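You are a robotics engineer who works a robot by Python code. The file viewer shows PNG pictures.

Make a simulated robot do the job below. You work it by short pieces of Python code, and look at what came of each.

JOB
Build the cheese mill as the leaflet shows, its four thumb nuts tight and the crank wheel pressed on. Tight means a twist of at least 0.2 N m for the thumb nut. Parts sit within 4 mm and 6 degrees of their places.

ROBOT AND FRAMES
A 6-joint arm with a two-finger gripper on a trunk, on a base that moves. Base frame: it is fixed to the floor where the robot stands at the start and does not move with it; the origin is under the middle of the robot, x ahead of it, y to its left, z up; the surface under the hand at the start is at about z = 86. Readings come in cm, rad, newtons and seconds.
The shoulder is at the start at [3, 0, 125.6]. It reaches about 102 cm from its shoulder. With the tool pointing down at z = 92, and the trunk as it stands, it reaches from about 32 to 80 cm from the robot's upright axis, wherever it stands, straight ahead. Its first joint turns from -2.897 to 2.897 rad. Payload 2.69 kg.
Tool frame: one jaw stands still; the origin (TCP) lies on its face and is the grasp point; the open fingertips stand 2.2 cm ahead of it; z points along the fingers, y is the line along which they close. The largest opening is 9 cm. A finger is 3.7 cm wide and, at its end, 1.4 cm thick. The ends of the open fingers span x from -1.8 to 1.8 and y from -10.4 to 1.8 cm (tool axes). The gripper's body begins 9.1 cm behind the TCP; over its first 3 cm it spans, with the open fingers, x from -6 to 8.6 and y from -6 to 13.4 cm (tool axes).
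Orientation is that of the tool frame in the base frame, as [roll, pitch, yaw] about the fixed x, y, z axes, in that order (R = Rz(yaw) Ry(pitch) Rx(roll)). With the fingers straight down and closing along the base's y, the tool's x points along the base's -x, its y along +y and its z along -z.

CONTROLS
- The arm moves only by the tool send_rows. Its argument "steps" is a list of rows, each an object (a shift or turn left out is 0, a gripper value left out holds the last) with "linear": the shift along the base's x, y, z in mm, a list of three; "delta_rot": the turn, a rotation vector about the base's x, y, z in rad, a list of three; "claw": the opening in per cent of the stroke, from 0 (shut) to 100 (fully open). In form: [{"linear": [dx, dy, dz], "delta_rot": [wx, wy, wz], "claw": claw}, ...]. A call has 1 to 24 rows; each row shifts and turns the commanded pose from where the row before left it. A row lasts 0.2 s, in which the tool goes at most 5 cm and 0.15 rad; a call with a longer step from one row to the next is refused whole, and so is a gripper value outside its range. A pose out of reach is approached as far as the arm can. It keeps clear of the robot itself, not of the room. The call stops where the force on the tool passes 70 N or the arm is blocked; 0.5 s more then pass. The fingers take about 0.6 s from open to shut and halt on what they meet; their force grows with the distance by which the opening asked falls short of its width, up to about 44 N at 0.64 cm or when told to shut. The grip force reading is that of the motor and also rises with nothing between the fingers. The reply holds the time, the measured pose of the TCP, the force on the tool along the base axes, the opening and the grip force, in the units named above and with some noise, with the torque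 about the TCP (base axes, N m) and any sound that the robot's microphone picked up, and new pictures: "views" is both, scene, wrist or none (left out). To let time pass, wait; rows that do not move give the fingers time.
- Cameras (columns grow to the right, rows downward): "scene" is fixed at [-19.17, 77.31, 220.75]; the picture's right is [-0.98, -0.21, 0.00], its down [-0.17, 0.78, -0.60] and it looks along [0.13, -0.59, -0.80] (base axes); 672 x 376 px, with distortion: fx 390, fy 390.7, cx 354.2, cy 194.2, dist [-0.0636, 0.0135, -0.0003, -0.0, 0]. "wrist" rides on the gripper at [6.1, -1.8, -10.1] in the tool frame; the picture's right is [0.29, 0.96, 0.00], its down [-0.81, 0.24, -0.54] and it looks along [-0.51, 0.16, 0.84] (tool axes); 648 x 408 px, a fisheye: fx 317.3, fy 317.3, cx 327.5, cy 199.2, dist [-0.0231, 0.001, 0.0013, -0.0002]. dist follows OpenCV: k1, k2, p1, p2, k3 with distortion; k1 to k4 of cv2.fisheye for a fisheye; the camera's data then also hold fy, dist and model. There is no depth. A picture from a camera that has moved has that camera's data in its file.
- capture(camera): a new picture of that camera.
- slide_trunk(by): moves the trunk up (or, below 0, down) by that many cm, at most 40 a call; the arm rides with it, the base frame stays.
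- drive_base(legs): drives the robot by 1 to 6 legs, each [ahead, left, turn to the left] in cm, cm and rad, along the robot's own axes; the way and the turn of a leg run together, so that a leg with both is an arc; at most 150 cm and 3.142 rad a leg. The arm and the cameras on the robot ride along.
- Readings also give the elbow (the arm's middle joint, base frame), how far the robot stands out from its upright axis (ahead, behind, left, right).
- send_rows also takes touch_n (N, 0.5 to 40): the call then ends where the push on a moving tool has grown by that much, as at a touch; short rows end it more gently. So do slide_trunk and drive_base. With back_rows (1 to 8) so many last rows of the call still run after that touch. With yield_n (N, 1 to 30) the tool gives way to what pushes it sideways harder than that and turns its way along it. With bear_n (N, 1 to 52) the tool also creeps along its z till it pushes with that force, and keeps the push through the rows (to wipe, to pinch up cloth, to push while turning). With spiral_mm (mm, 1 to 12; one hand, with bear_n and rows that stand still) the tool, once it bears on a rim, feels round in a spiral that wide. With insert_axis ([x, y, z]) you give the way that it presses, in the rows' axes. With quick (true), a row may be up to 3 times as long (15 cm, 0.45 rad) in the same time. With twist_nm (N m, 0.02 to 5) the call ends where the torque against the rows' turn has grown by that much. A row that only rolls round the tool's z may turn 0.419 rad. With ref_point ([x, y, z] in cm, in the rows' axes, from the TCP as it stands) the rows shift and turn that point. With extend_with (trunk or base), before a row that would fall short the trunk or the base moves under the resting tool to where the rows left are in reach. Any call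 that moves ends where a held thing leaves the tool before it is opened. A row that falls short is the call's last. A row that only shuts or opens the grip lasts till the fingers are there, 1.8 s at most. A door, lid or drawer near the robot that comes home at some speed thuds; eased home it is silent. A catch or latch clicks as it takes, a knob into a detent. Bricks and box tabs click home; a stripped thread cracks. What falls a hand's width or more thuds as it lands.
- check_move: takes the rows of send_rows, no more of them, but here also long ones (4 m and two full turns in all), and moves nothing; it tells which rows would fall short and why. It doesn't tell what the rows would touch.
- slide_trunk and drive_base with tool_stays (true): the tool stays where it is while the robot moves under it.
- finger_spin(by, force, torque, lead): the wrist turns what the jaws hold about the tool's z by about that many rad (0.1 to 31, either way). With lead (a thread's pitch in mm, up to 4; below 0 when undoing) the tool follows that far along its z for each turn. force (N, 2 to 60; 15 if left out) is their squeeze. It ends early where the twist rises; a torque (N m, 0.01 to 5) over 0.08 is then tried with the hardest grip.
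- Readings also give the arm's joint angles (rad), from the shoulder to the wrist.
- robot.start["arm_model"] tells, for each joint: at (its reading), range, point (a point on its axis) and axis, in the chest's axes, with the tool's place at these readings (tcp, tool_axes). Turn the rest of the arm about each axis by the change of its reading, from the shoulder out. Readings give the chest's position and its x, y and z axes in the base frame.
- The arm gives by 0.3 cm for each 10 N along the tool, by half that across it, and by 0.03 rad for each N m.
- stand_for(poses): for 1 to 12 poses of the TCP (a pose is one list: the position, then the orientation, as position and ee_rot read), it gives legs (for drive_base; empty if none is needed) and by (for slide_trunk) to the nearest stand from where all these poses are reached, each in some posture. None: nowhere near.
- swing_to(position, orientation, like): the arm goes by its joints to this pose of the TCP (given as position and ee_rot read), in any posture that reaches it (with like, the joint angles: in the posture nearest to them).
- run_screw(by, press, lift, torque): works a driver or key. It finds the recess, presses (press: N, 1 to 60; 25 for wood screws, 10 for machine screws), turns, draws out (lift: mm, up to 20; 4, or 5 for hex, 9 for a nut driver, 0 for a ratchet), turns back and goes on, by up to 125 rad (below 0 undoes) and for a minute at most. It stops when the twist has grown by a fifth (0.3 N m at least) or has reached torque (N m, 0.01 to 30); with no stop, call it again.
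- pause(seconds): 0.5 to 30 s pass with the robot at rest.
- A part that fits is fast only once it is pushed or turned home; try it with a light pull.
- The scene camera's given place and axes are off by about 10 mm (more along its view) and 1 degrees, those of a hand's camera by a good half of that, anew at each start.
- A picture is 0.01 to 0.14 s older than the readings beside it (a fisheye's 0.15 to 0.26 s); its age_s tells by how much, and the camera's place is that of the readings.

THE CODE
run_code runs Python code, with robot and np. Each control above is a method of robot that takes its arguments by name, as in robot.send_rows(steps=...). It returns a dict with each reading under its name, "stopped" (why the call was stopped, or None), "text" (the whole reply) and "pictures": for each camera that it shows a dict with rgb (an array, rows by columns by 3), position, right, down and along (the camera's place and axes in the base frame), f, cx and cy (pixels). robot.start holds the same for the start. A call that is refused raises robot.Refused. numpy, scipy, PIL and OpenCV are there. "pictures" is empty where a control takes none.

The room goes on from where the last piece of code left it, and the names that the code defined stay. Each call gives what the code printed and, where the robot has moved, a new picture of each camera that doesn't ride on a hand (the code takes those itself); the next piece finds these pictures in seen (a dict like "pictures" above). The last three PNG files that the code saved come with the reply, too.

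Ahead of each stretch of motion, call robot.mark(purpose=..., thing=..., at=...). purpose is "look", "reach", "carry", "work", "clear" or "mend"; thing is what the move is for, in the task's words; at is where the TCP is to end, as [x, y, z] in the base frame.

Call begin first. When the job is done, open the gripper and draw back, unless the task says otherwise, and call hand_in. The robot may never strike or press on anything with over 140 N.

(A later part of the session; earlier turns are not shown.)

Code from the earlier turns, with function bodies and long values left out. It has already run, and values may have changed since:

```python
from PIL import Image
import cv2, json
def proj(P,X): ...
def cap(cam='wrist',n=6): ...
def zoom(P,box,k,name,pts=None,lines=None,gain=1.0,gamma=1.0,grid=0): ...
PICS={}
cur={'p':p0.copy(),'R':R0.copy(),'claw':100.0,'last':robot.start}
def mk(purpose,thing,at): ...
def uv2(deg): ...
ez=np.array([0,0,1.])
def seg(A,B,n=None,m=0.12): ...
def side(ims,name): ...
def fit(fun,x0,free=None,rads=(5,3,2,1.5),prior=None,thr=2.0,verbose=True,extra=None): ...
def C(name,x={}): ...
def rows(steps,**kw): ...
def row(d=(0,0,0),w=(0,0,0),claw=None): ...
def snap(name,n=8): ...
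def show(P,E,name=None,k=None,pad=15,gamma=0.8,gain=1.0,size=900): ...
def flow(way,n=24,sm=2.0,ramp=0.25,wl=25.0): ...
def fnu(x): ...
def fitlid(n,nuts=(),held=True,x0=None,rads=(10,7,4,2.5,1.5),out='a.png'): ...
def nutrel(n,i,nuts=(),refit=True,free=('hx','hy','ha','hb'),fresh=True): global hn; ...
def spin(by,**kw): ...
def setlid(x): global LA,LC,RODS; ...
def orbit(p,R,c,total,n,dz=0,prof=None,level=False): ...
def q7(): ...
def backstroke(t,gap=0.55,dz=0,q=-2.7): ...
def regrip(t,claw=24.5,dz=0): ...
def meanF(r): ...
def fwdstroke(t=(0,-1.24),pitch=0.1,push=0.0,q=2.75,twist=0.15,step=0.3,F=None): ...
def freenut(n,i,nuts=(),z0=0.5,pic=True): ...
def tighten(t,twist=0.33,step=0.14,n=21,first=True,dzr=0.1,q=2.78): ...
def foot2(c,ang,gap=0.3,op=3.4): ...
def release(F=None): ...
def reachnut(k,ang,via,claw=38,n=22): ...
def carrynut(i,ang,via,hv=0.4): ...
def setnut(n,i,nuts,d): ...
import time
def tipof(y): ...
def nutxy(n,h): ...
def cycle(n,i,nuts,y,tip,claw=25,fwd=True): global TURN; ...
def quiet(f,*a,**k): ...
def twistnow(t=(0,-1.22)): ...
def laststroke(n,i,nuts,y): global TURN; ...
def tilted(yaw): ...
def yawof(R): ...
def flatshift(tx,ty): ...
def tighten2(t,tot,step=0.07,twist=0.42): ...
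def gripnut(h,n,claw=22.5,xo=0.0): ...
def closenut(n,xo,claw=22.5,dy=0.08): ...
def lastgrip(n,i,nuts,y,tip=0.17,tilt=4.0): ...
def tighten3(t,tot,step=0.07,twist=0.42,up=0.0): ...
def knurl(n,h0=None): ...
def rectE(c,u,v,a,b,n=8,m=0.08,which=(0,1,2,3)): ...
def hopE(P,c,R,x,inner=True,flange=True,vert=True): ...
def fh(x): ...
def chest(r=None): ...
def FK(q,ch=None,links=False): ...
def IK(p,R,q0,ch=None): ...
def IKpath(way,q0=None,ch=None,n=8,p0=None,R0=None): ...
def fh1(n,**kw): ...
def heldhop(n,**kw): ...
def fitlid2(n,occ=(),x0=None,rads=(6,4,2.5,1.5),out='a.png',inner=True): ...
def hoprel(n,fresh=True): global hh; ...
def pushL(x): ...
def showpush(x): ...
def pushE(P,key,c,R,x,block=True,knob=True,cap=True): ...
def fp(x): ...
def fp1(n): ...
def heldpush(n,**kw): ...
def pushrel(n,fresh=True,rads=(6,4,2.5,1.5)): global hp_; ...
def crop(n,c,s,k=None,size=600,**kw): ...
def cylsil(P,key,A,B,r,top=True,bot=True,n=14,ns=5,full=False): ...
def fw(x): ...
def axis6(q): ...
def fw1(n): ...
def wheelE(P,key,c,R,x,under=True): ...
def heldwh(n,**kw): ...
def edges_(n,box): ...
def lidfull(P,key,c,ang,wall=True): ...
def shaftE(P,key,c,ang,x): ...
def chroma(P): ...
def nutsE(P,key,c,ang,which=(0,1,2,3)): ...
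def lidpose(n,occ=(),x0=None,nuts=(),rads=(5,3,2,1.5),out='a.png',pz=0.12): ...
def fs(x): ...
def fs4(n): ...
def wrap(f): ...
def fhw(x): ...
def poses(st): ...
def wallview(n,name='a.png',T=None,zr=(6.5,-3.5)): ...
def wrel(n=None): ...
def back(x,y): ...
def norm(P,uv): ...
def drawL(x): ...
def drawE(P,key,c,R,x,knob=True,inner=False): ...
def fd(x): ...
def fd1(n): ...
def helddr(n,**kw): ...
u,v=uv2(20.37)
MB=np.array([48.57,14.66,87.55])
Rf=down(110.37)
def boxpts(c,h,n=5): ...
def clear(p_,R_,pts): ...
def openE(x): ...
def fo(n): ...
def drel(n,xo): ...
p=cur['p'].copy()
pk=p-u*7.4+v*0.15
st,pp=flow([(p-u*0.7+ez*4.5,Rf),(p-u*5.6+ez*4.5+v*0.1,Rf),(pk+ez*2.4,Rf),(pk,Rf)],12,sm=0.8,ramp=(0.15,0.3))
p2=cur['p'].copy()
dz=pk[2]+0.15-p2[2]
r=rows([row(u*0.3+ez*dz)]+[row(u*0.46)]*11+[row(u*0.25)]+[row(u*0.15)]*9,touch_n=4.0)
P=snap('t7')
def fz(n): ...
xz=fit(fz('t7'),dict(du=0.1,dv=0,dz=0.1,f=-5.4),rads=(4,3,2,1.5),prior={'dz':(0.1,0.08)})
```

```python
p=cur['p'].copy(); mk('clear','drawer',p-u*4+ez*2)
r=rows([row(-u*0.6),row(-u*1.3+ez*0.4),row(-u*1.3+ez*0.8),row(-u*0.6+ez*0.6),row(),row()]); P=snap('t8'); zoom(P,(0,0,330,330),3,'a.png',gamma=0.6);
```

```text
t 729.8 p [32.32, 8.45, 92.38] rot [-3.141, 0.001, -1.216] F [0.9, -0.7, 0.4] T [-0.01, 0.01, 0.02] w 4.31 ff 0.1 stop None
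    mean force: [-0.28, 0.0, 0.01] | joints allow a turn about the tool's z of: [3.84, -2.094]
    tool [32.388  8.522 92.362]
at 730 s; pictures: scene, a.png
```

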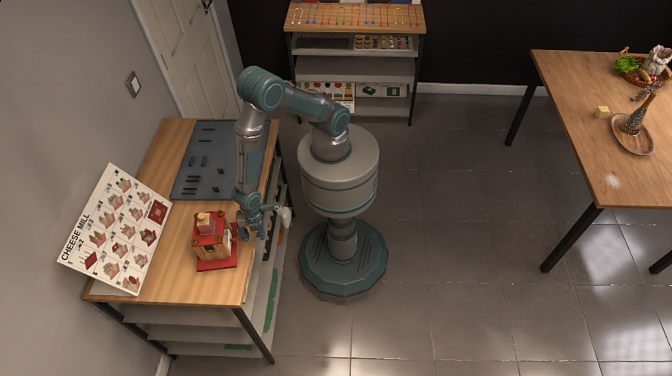

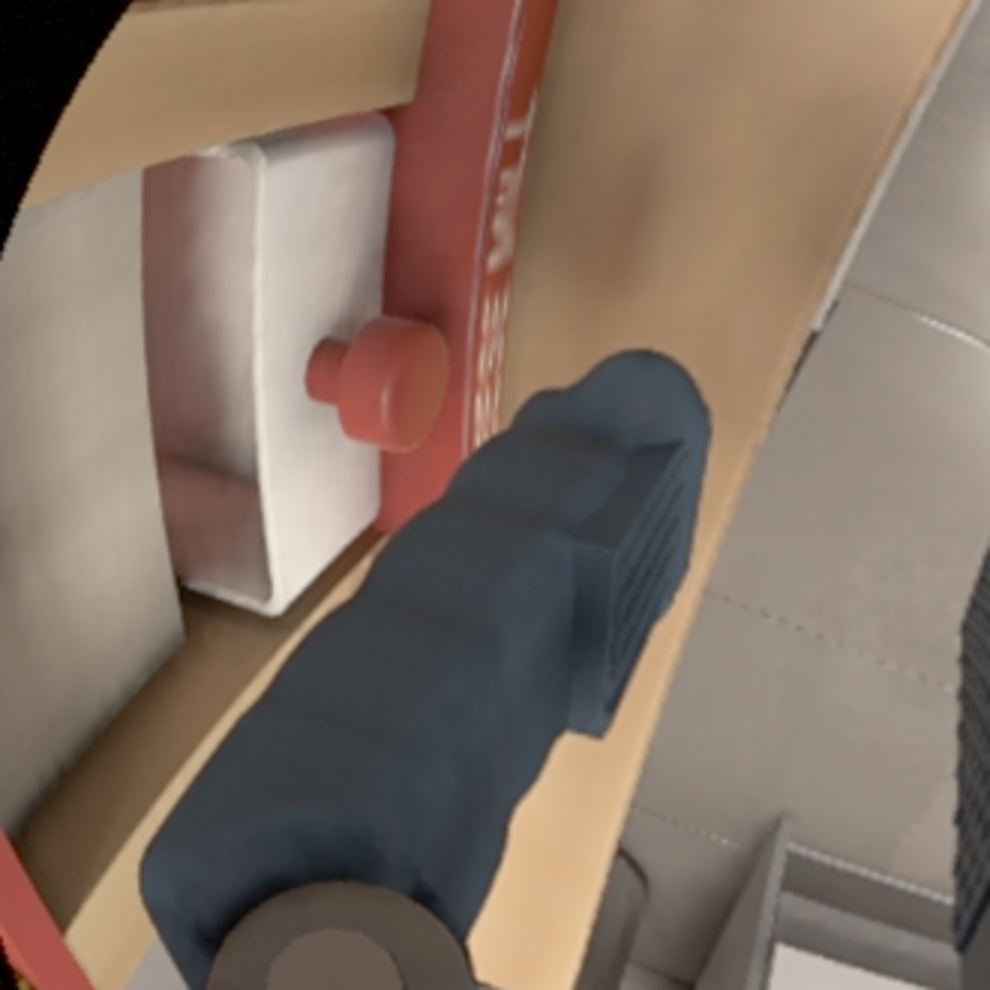

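```python
def fz2(x):
    o=[]
    for n in ('t7','t8'):
        P=C(n); P['occ']=None; uu,vv=uv2(x['a']); c=MB+uu*x[n+'u']+vv*x[n+'v']+ez*x[n+'z']; g=lambda a,b,z:c+uu*a+vv*b+ez*z; G=x['G']; f=x['f']; s=x['s']
        dg=lambda a,b,z: g(f+a+b*x['ya']*0.01745,s+b,z)
        E=[seg(g(-5.45,-G,0.2),g(-5.45,-G,7),12,0.0),seg(g(-5.45,-4.7,0),g(-5.45,-6.3,0),6,0.0),seg(g(-5.45,-G-1.95,0.3),g(-5.45,-G-1.95,6),10,0.0),seg(g(x['b'],-1.8,-0.03),g(x['b'],-6.5,-0.03),10,0.0),
           seg(dg(0,-3.6,0.03),dg(0,-0.3,0.03),10,0.0),seg(dg(0.27,-3.6,3.85),dg(0.27,0.8,3.85),10,0.0)]
        if n=='t8':
            E+=[seg(g(-5.45,G,1),g(-5.45,G,10.5),14,0.0),seg(dg(0.5,4.29,3.85),dg(2.3,4.29,3.85),6,0.0),seg(dg(0.1,4.2,0.5),dg(0.1,4.2,3.4),6,0.0)]
            E+=cylsil(P,('kn',n),dg(-1.125,0,2.0),dg(-2.135,0,2.0),1.11,n=8,ns=3)
        o.append((P,E))
    return o
x0=dict(a=20.37,G=4.52,f=-5.25,s=-0.1,ya=0,b=-7.38,t7u=-0.05,t7v=-0.1,t7z=0.05,t8u=0,t8v=-0.05,t8z=0.05)
xz=fit(fz2,x0,rads=(3,2,1.5,1.2),prior={'t7z':(0.05,0.1),'t8z':(0.05,0.1),'G':(4.51,0.05),'a':(20.37,0.3)}); S=fz2(xz); side([show(P,E,size=800,gamma=0.6,pad=12) for P,E in S],'a.png')
# the stop ridge, from earlier views from behind
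def fr(x):
    o=[]
    for n in ('q9c','q5'):
        P=C(n); P['occ']=None; uu,vv=uv2(20.4); c=MB+uu*x[n+'u']+vv*x[n+'v']+ez*x[n+'z']; g=lambda a,b,z:c+uu*a+vv*b+ez*z
        E=[seg(g(x['r0'],-2.6,x['rh']),g(x['r0'],2.6,x['rh']),10,0.0),seg(g(x['r1'],-2.6,x['rh']),g(x['r1'],2.6,x['rh']),10,0.0),seg(g(x['e'],-9,0),g(x['e'],9,0),16,0.0),seg(g(5.45,-4.7,0),g(5.45,-6.3,0),5,0.0)]
        o.append((P,E))
    return o
P=C('q9c'); Uu,Vv=np.meshgrid(np.linspace(9,2,420),np.linspace(-11,11,1320),indexing='ij'); X=MB+Uu[...,None]*u+Vv[...,None]*v+ez*0.05
uv=proj(P,X.reshape(-1,3)).reshape(420,1320,2).astype(np.float32); im=cv2.remap(P['rgb'],uv[...,0],uv[...,1],cv2.INTER_CUBIC); im=np.clip(255*(im/230)**0.55,0,255).astype(np.uint8)
for a in (5,5.5,6,6.5,7,7.5): cv2.line(im,(0,int((9-a)*60)),(1320,int((9-a)*60)),(0,255,0),1) if a in (5.5,7.5) else None; cv2.putText(im,str(a),(5,int((9-a)*60)+4),0,0.45,(0,255,0))
Image.fromarray(im).save('b.png'); m=P['position']-MB; print(m@u,m@v,m[2])
```

```text
a=20.758(0.17) G=4.634(0.02) f=-5.152(0.02) s=-0.070(0.03) ya=0.506(0.25) b=-7.335(0.01) t7u=-0.099(0.02) t7v=0.041(0.02) t7z=0.023(0.04) t8u=-0.018(0.02) t8v=-0.002(0.02) t8z=0.088(0.03) | n [55, 82] med 0.15
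10.878413383458765 -3.3335454468245365 25.355688361583972
at 730 s; pictures: a.png, b.png
```

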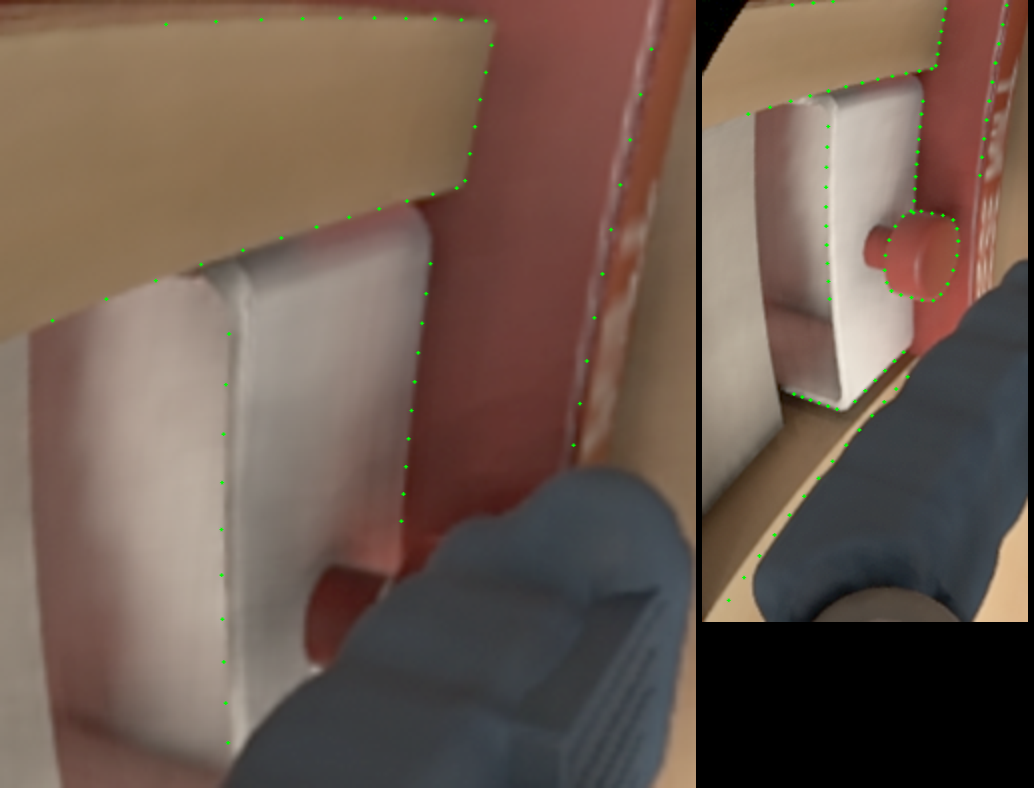

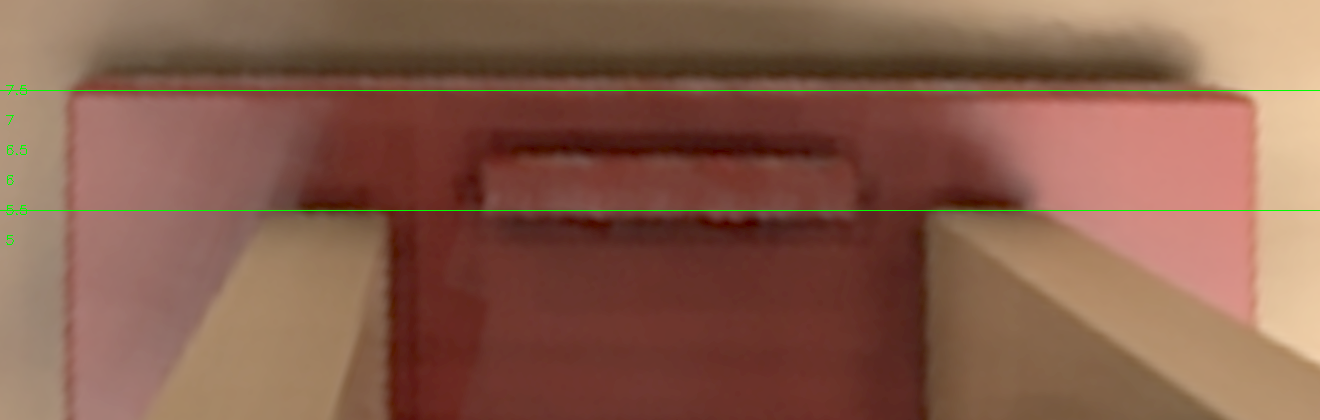

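```python
c=MB+u*6+ez*0.5; good=[]
for n in PICS:
    try:
        P=C(n); q=proj(P,c[None])[0]; D=np.linalg.norm(c-P['position']); m=P['position']-MB
        if 40<q[0]<608 and 25<q[1]<380 and (c-P['position'])@P['along']>0 and D<32 and (m@u>6 or n[0] in 'wabcd'): good.append((n,np.round(q),np.round([m@u,m@v,m[2]],1),round(D,1)))
    except Exception as e: pass
for g in good: print(g)
side([crop(n,c,5,gamma=0.5,size=600) for n in ('q9c','q5','q10')],'a.png')
```

```text
('a6', array([249., 139.]), array([-6.5,  4.2, 29.5]), np.float64(31.9))
('a7', array([246., 142.]), array([-6.5,  4.3, 28.7]), np.float64(31.1))
('a8', array([248., 141.]), array([-6.5,  4.2, 28.7]), np.float64(31.1))
('a9', array([220., 182.]), array([-6.6,  4.3, 20.4]), np.float64(24.0))
('a10', array([205., 210.]), array([-6.7,  4.3, 16.8]), np.float64(21.1))
('b7', array([355., 179.]), array([-6.7, -6.8, 26.8]), np.float64(29.9))
('b8', array([365., 239.]), array([-6.6, -6.7, 17.8]), np.float64(22.4))
('b9', array([366., 253.]), array([-6.7, -6.7, 16.3]), np.float64(21.4))
('c4', array([237., 153.]), array([-6.9,  4.5, 26. ]), np.float64(28.9))
('c5', array([235., 153.]), array([-6.4,  4.7, 25.3]), np.float64(28.1))
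('c6', array([237., 157.]), array([-6.8,  4.5, 25.1]), np.float64(28.1))
('c7', array([234., 156.]), array([-6.6,  4.7, 24.8]), np.float64(27.8))
('c8', array([230., 163.]), array([-6.8,  4.7, 23.9]), np.float64(27.1))
('c9', array([217., 187.]), array([-6.8,  4.7, 19.9]), np.float64(23.7))
('d6', array([355., 183.]), array([-6.6, -6.3, 25.4]), np.float64(28.6))
('d7', array([355., 187.]), array([-6.8, -6.3, 25. ]), np.float64(28.4))
('d8', array([360., 223.]), array([-6.8, -6.4, 19.8]), np.float64(24.0))
('k1', array([264.,  91.]), array([ 6.1, -6.7, 26.1]), np.float64(26.5))
('k2', array([264.,  91.]), array([ 6.1, -6.7, 26.1]), np.float64(26.5))
('k3', array([261.,  92.]), array([ 6.4, -6.6, 26.2]), np.float64(26.5))
('k4', array([259.,  89.]), array([ 6.2, -6.4, 26.1]), np.float64(26.4))
('k5', array([259.,  93.]), array([ 6.2, -6.5, 25.2]), np.float64(25.6))
('k5b', array([259.,  93.]), array([ 6.2, -6.5, 25.2]), np.float64(25.6))
('k6', array([248.,  86.]), array([ 6.7, -6.4, 27.9]), np.float64(28.1))
('n3', array([380., 107.]), array([10.7,  6.9, 26.6]), np.float64(27.4))
('n4', array([382., 110.]), array([10.8,  7.1, 26. ]), np.float64(26.8))
('n5', array([355., 155.]), array([ 7.7, 11.3, 25.8]), np.float64(27.8))
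('n6a', array([375., 117.]), array([10.9,  7.3, 25.8]), np.float64(26.8))
('n6c', array([381., 118.]), array([10.6,  7.7, 25.5]), np.float64(26.6))
('n6b', array([355., 155.]), array([ 7.7, 11.3, 25.6]), np.float64(27.5))
('n7a', array([375., 115.]), array([10.7,  7.1, 25.6]), np.float64(26.5))
('n7c', array([381., 118.]), array([10.5,  7.7, 25.6]), np.float64(26.6))
('n7b', array([355., 155.]), array([ 7.7, 11.3, 25.5]), np.float64(27.5))
('n8a', array([375., 115.]), array([10.5,  7.1, 25.7]), np.float64(26.6))
('n8c', array([381., 118.]), array([10.5,  7.7, 25.5]), np.float64(26.6))
('n8b', array([355., 156.]), array([ 7.6, 11.3, 25.7]), np.float64(27.6))
('n9a', array([374., 115.]), array([10.7,  7. , 25.5]), np.float64(26.4))
('n9c', array([381., 117.]), array([10.7,  7.8, 25.6]), np.float64(26.7))
('q3', array([255.,  69.]), array([11. , -4.9, 26.6]), np.float64(27.0))
('q4', array([253.,  69.]), array([11. , -4.9, 26. ]), np.float64(26.4))
('q5', array([297.,  38.]), array([ 8.7, -0.3, 26.3]), np.float64(25.9))
('q6a', array([247.,  62.]), array([11.1, -5.1, 25.9]), np.float64(26.4))
('q6c', array([254.,  62.]), array([10.8, -4.3, 25.6]), np.float64(25.9))
('q6b', array([294.,  37.]), array([ 8.5, -0.4, 25.6]), np.float64(25.2))
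('q7a', array([250.,  63.]), array([11.2, -4.8, 25.6]), np.float64(26.1))
('q7c', array([256.,  61.]), array([10.9, -4.2, 25.6]), np.float64(25.9))
('q7b', array([297.,  39.]), array([ 8.7, -0.2, 25.5]), np.float64(25.2))
('q8a', array([248.,  61.]), array([11. , -4.8, 25.6]), np.float64(26.0))
('q8c', array([255.,  63.]), array([11. , -4.2, 25.6]), np.float64(25.9))
('q8b', array([295.,  36.]), array([ 8.6, -0.3, 25.6]), np.float64(25.2))
('q9a', array([248.,  62.]), array([11.2, -4.8, 25.6]), np.float64(26.1))
('q9c', array([242.,  64.]), array([10.9, -3.3, 25.4]), np.float64(25.5))
('q10', array([288.,  34.]), array([ 7.8,  0.5, 25.4]), np.float64(25.0))
at 730 s; pictures: a.png
```

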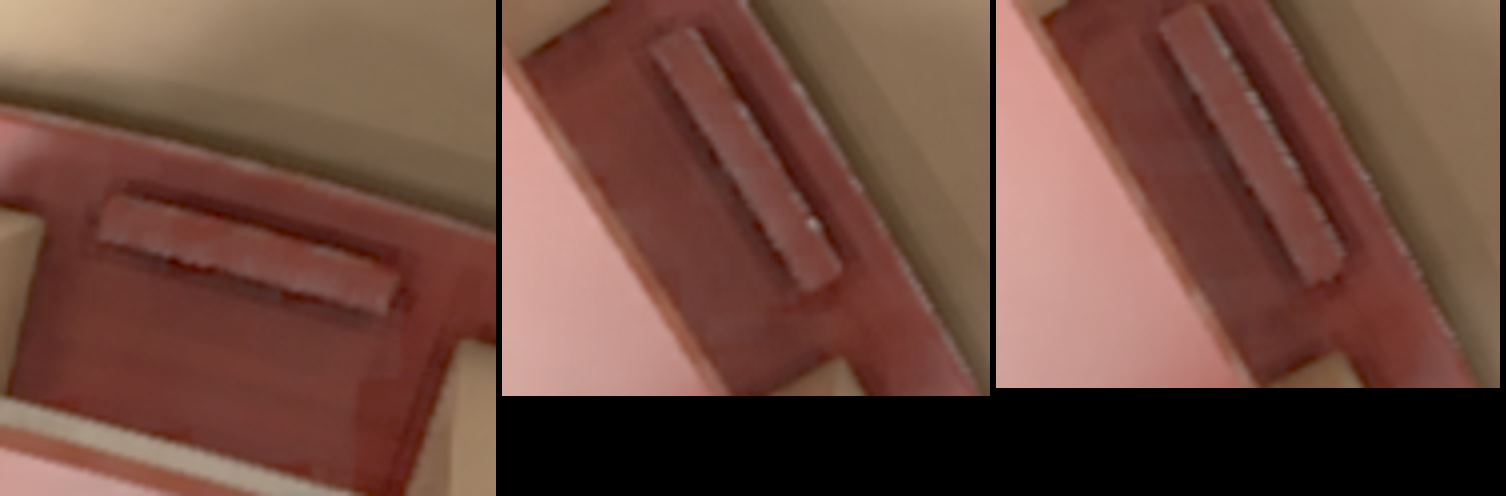

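```python
def rectm(n,ur,vr,z,k=60,marks=(),gam=0.55,yaw=20.37):
    uu,vv=uv2(yaw); P=C(n); Uu,Vv=np.meshgrid(np.linspace(ur[1],ur[0],int((ur[1]-ur[0])*k)),np.linspace(vr[0],vr[1],int((vr[1]-vr[0])*k)),indexing='ij'); X=MB+Uu[...,None]*uu+Vv[...,None]*vv+ez*z
    uv=proj(P,X.reshape(-1,3)).reshape(*Uu.shape,2).astype(np.float32); im=cv2.remap(P['rgb'],uv[...,0],uv[...,1],cv2.INTER_CUBIC); im=np.clip(255*(im/230)**gam,0,255).astype(np.uint8)
    for a in np.arange(np.ceil(ur[0]*2)/2,ur[1],0.5):
        y=int((ur[1]-a)*k); cv2.putText(im,str(a),(22,y+4),0,0.4,(0,255,0))
        for x_ in range(0,im.shape[1],140): cv2.line(im,(x_,y),(x_+14,y),(0,255,0),1)
    cv2.putText(im,n,(100,20),0,0.6,(255,255,0)); return im
Image.fromarray(np.vstack([rectm(n,(4.5,8.2),(-7,7),0.05,80) for n in ('q10','k1','k5','n7b')])).save('a.png')
Image.fromarray(np.vstack([rectm(n,(-8.5,-4),(-7,7),0.08,80) for n in ('t7','t8')])).save('b.png')
for n in ('t7','t8'): m=C(n)['position']-MB; print(n,m@u,m@v,m[2])
```

```text
t7 -11.650996566965082 -6.9827753960946115 13.717976042800714
t8 -15.271852325729574 -6.942603599409442 15.594415656367048
at 730 s; pictures: a.png, b.png
```

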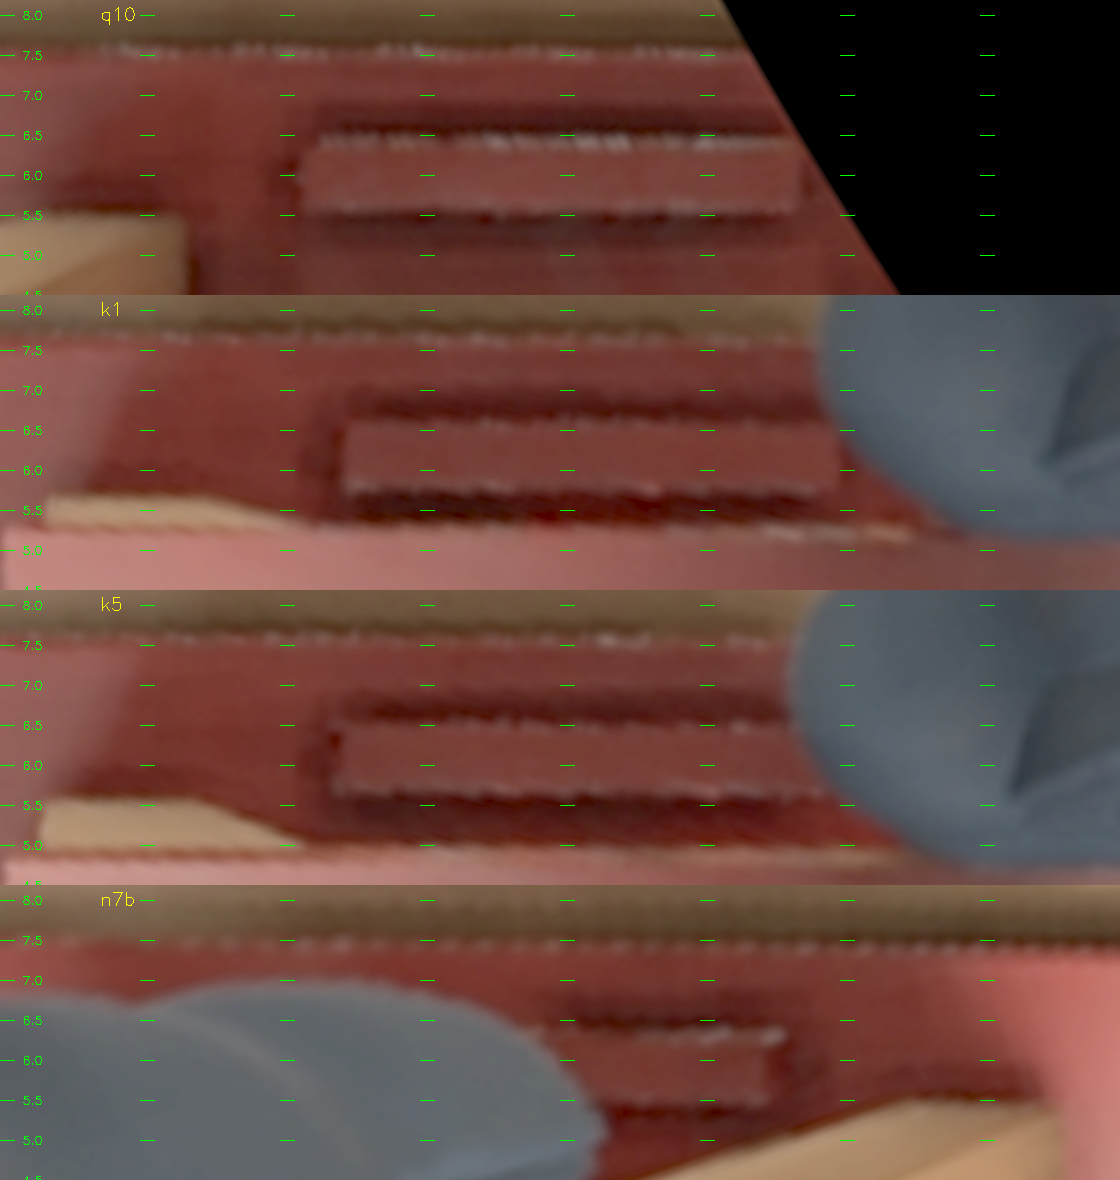

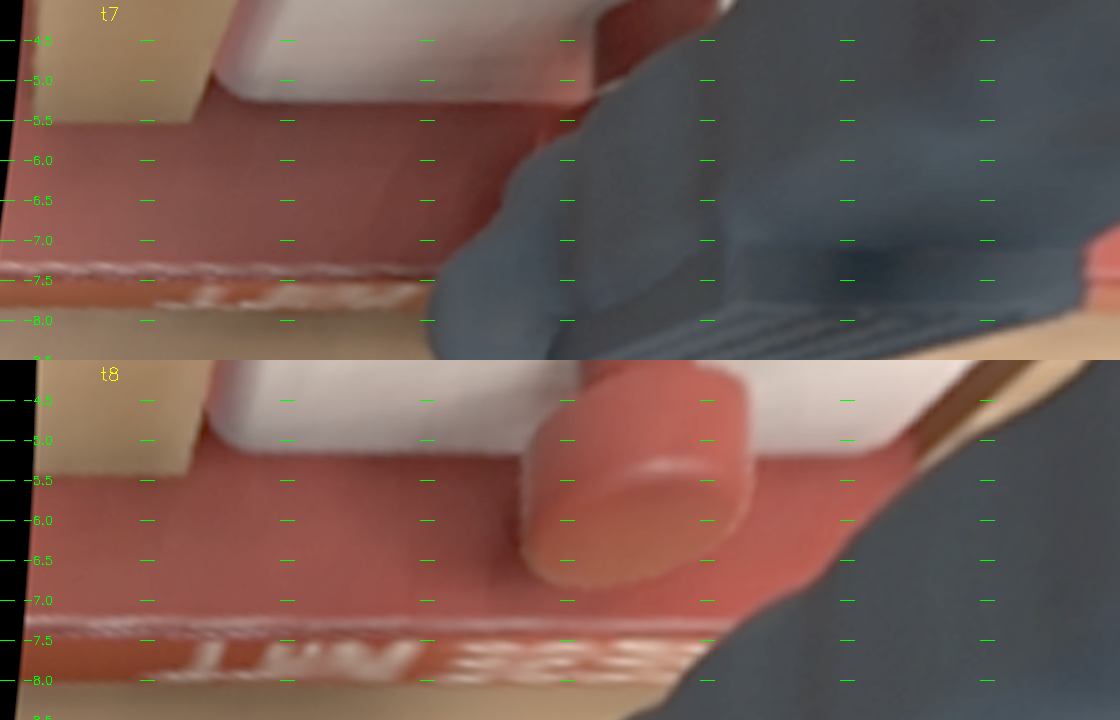

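```python
p=cur['p'].copy(); pe=p+ez*19.5-u*0.3
st,pp=flow([(p+ez*12,Rf,55),(pe,Rf,100)],10,sm=1.0,ramp=(0.25,0.35))
print(robot.check_move(steps=st)['text']); mk('clear','drawer',pe); r=rows(st+[row(),row()]); P=snap('t9')
zoom(P,(70,20,300,260),4,'a.png',gamma=0.7); m=C('t9')['position']-MB; print(m@u,m@v,m[2])
Image.fromarray(np.vstack([rectm('t9',(-8.5,-4),(-7,7),z,80) for z in (0.05,2.05,3.9)])).save('b.png')
```

```text
flow max step 2.58 max turn 0.0
every row is in reach
t 732.3 p [32.01, 8.36, 111.67] rot [-3.141, 0.001, -1.216] F [0.4, 0.4, 0.3] T [0.02, 0.01, -0.02] w 8.89 ff 0.0 stop None
    mean force: [-0.18, -0.28, -0.12] | joints allow a turn about the tool's z of: [3.665, -2.094]
    tool [ 32.096   8.383 111.64 ]
-15.58019857262765 -6.971667712375785 34.86906984370626
at 732 s; pictures: scene, a.png, b.png
```

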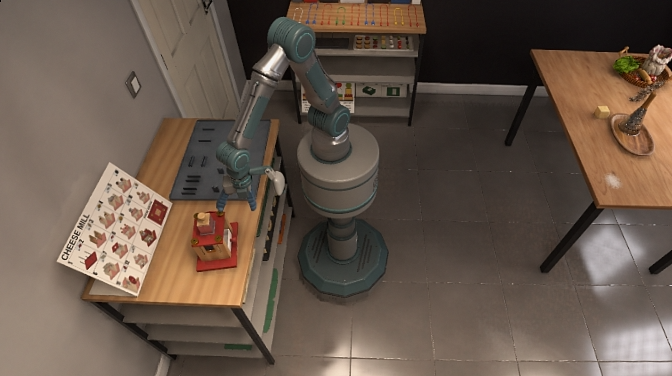

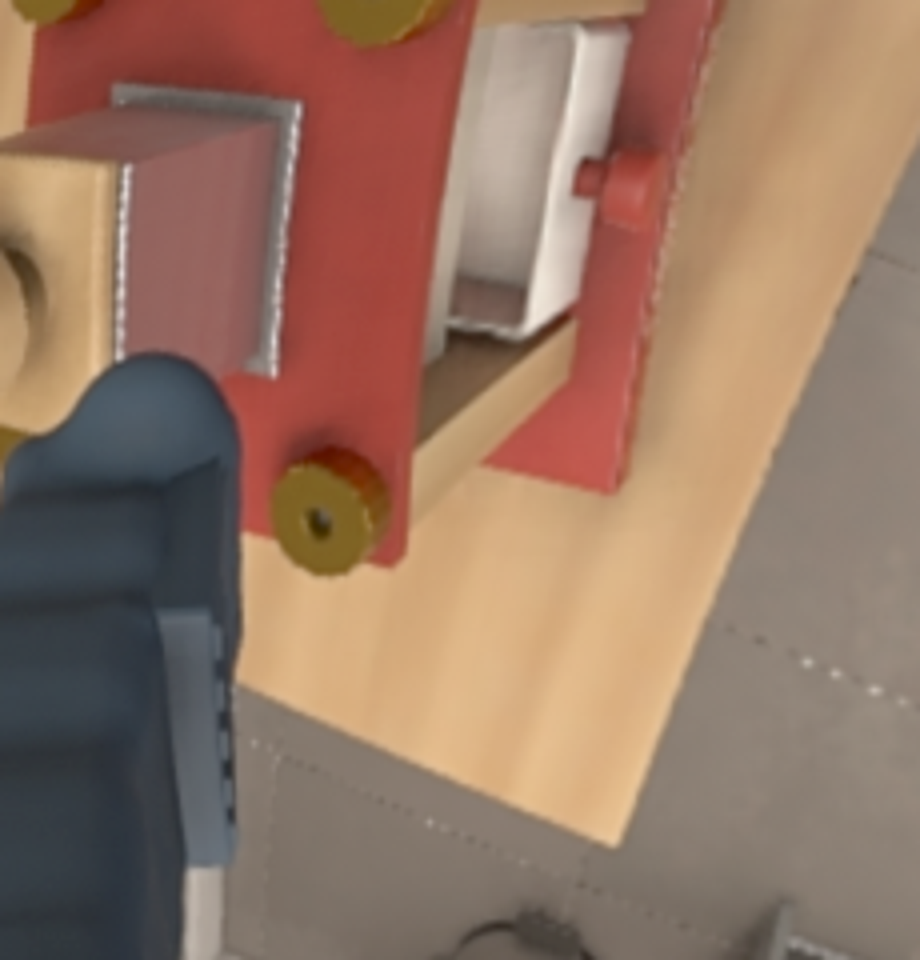

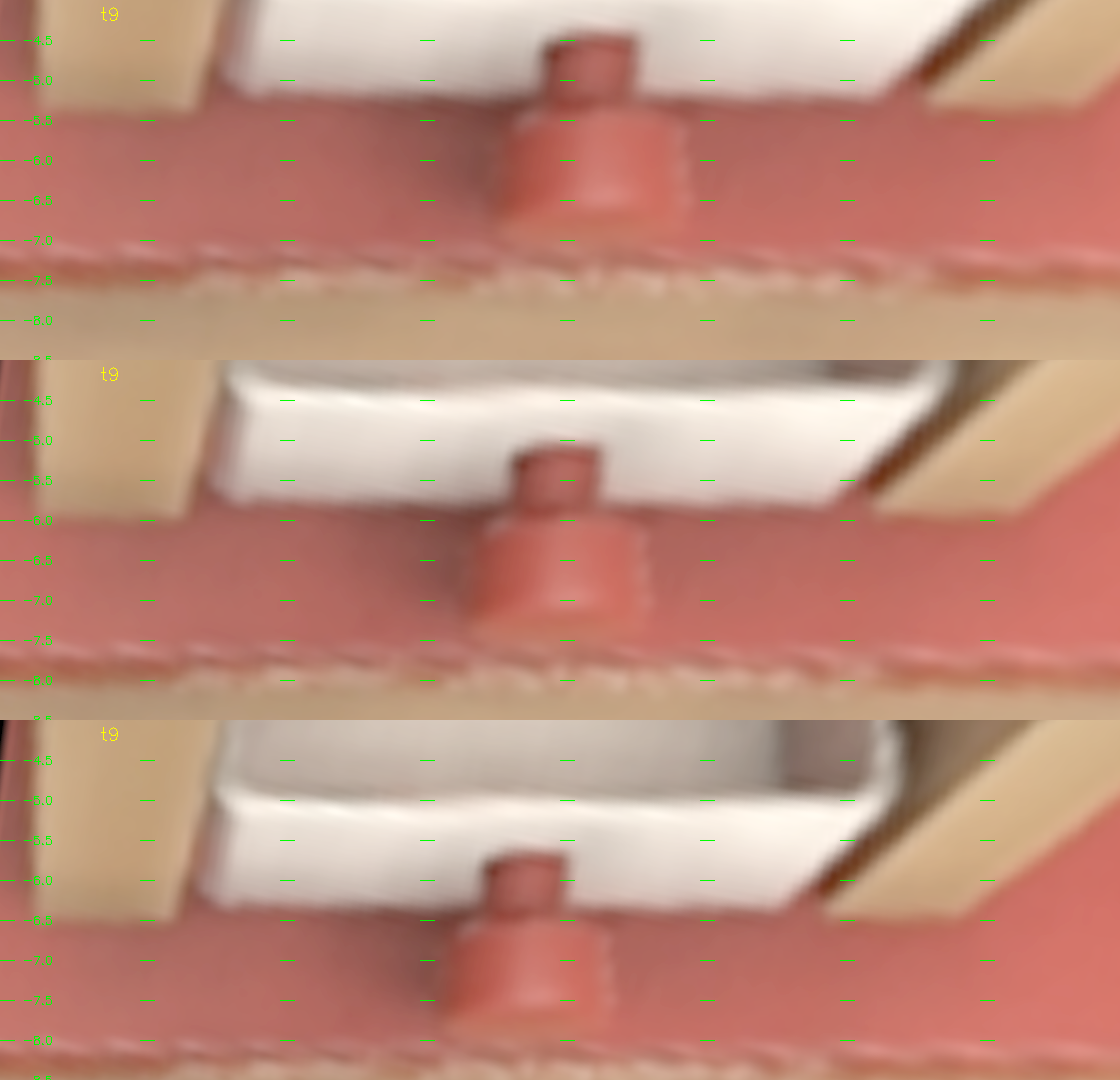

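```python
S=cap('scene',6); zoom(S,(160,110,290,290),5,'a.png',gamma=0.8); zoom(C('t9'),(0,0,648,408),2,'b.png',gamma=0.8); print(cur['last']['grip_width'],cur['p'])
```

```text
8.89 [ 32.096   8.383 111.64 ]
at 732 s; pictures: a.png, b.png
```

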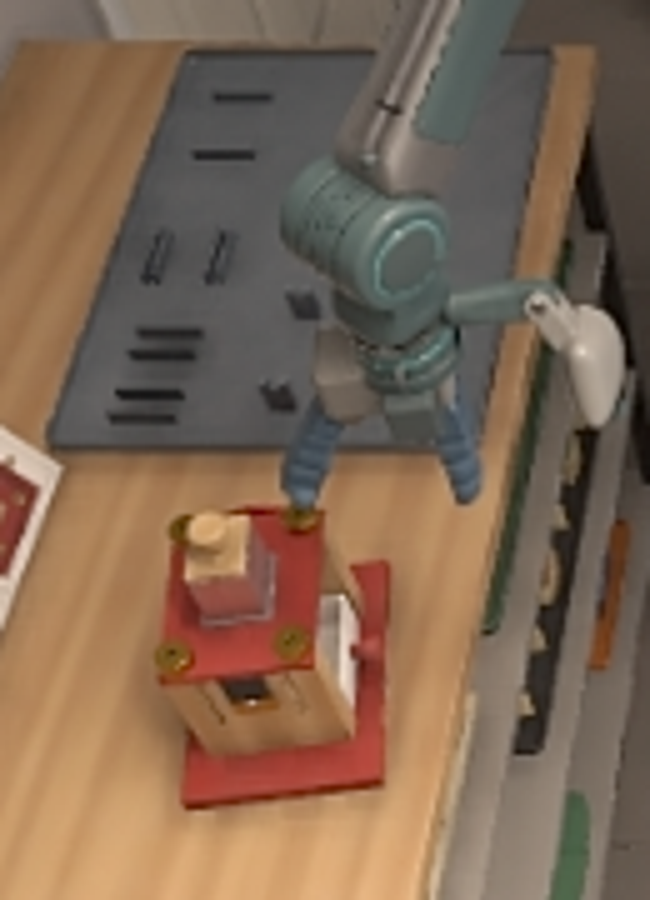

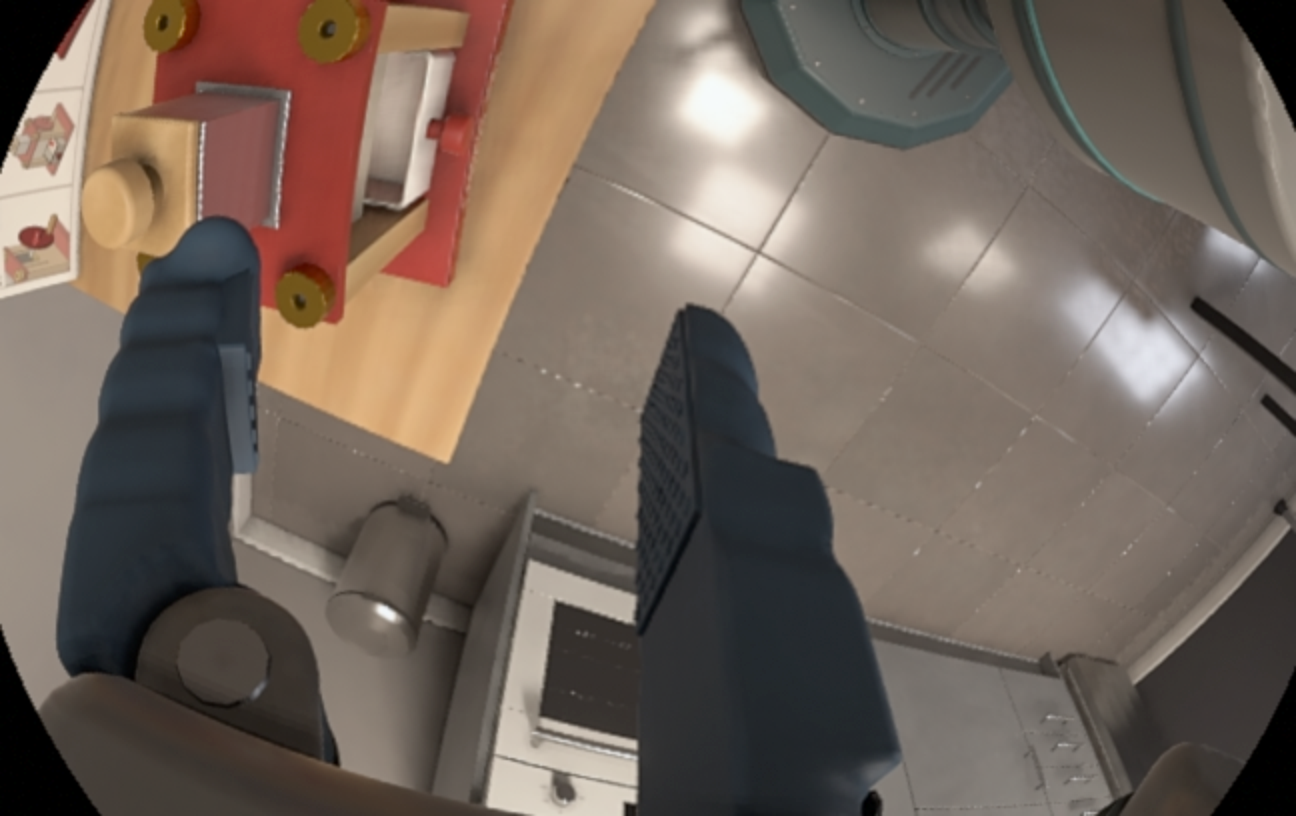

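```python
p=cur['p'].copy(); pe=p-u*2.5-v*11+ez*3
st,pp=flow([(pe,Rf)],8,sm=0.5,ramp=(0.35,0.4)); print(robot.check_move(steps=st)['text']); mk('clear','cheese mill',pe); r=rows(st+[row(),row()]); P=snap('t10'); zoom(P,(0,0,330,300),3,'a.png',gamma=0.75);
```

```text
flow max step 2.09 max turn 0.0
every row is in reach
t 734.4 p [33.47, -2.81, 114.86] rot [3.141, 0.001, -1.215] F [-0.2, -0.1, 0.4] T [0.02, 0.01, 0.03] w 8.89 ff 0.1 stop None
    mean force: [-0.4, 0.03, -0.01] | joints allow a turn about the tool's z of: [3.84, -1.92]
    tool [ 33.478  -2.743 114.849]
at 734 s; pictures: scene, a.png
```

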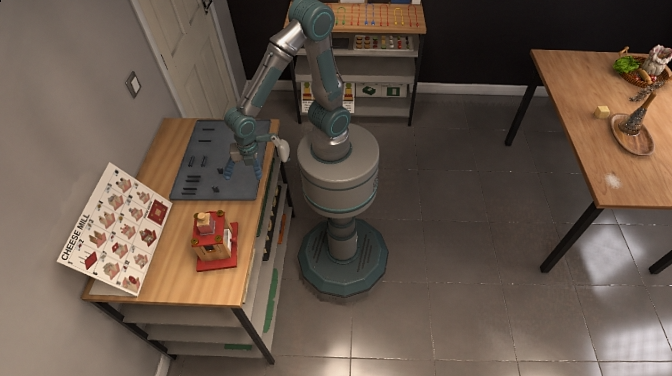

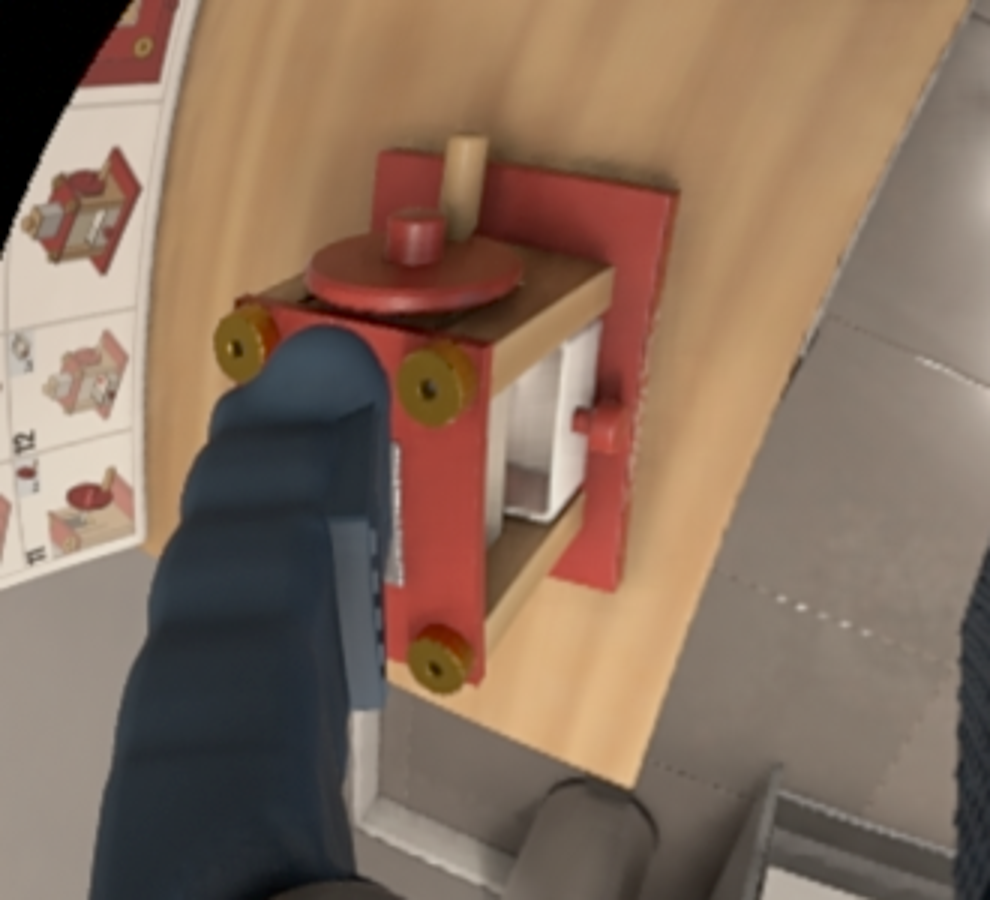

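Request:
hand_in()

```text
Handed in.
```

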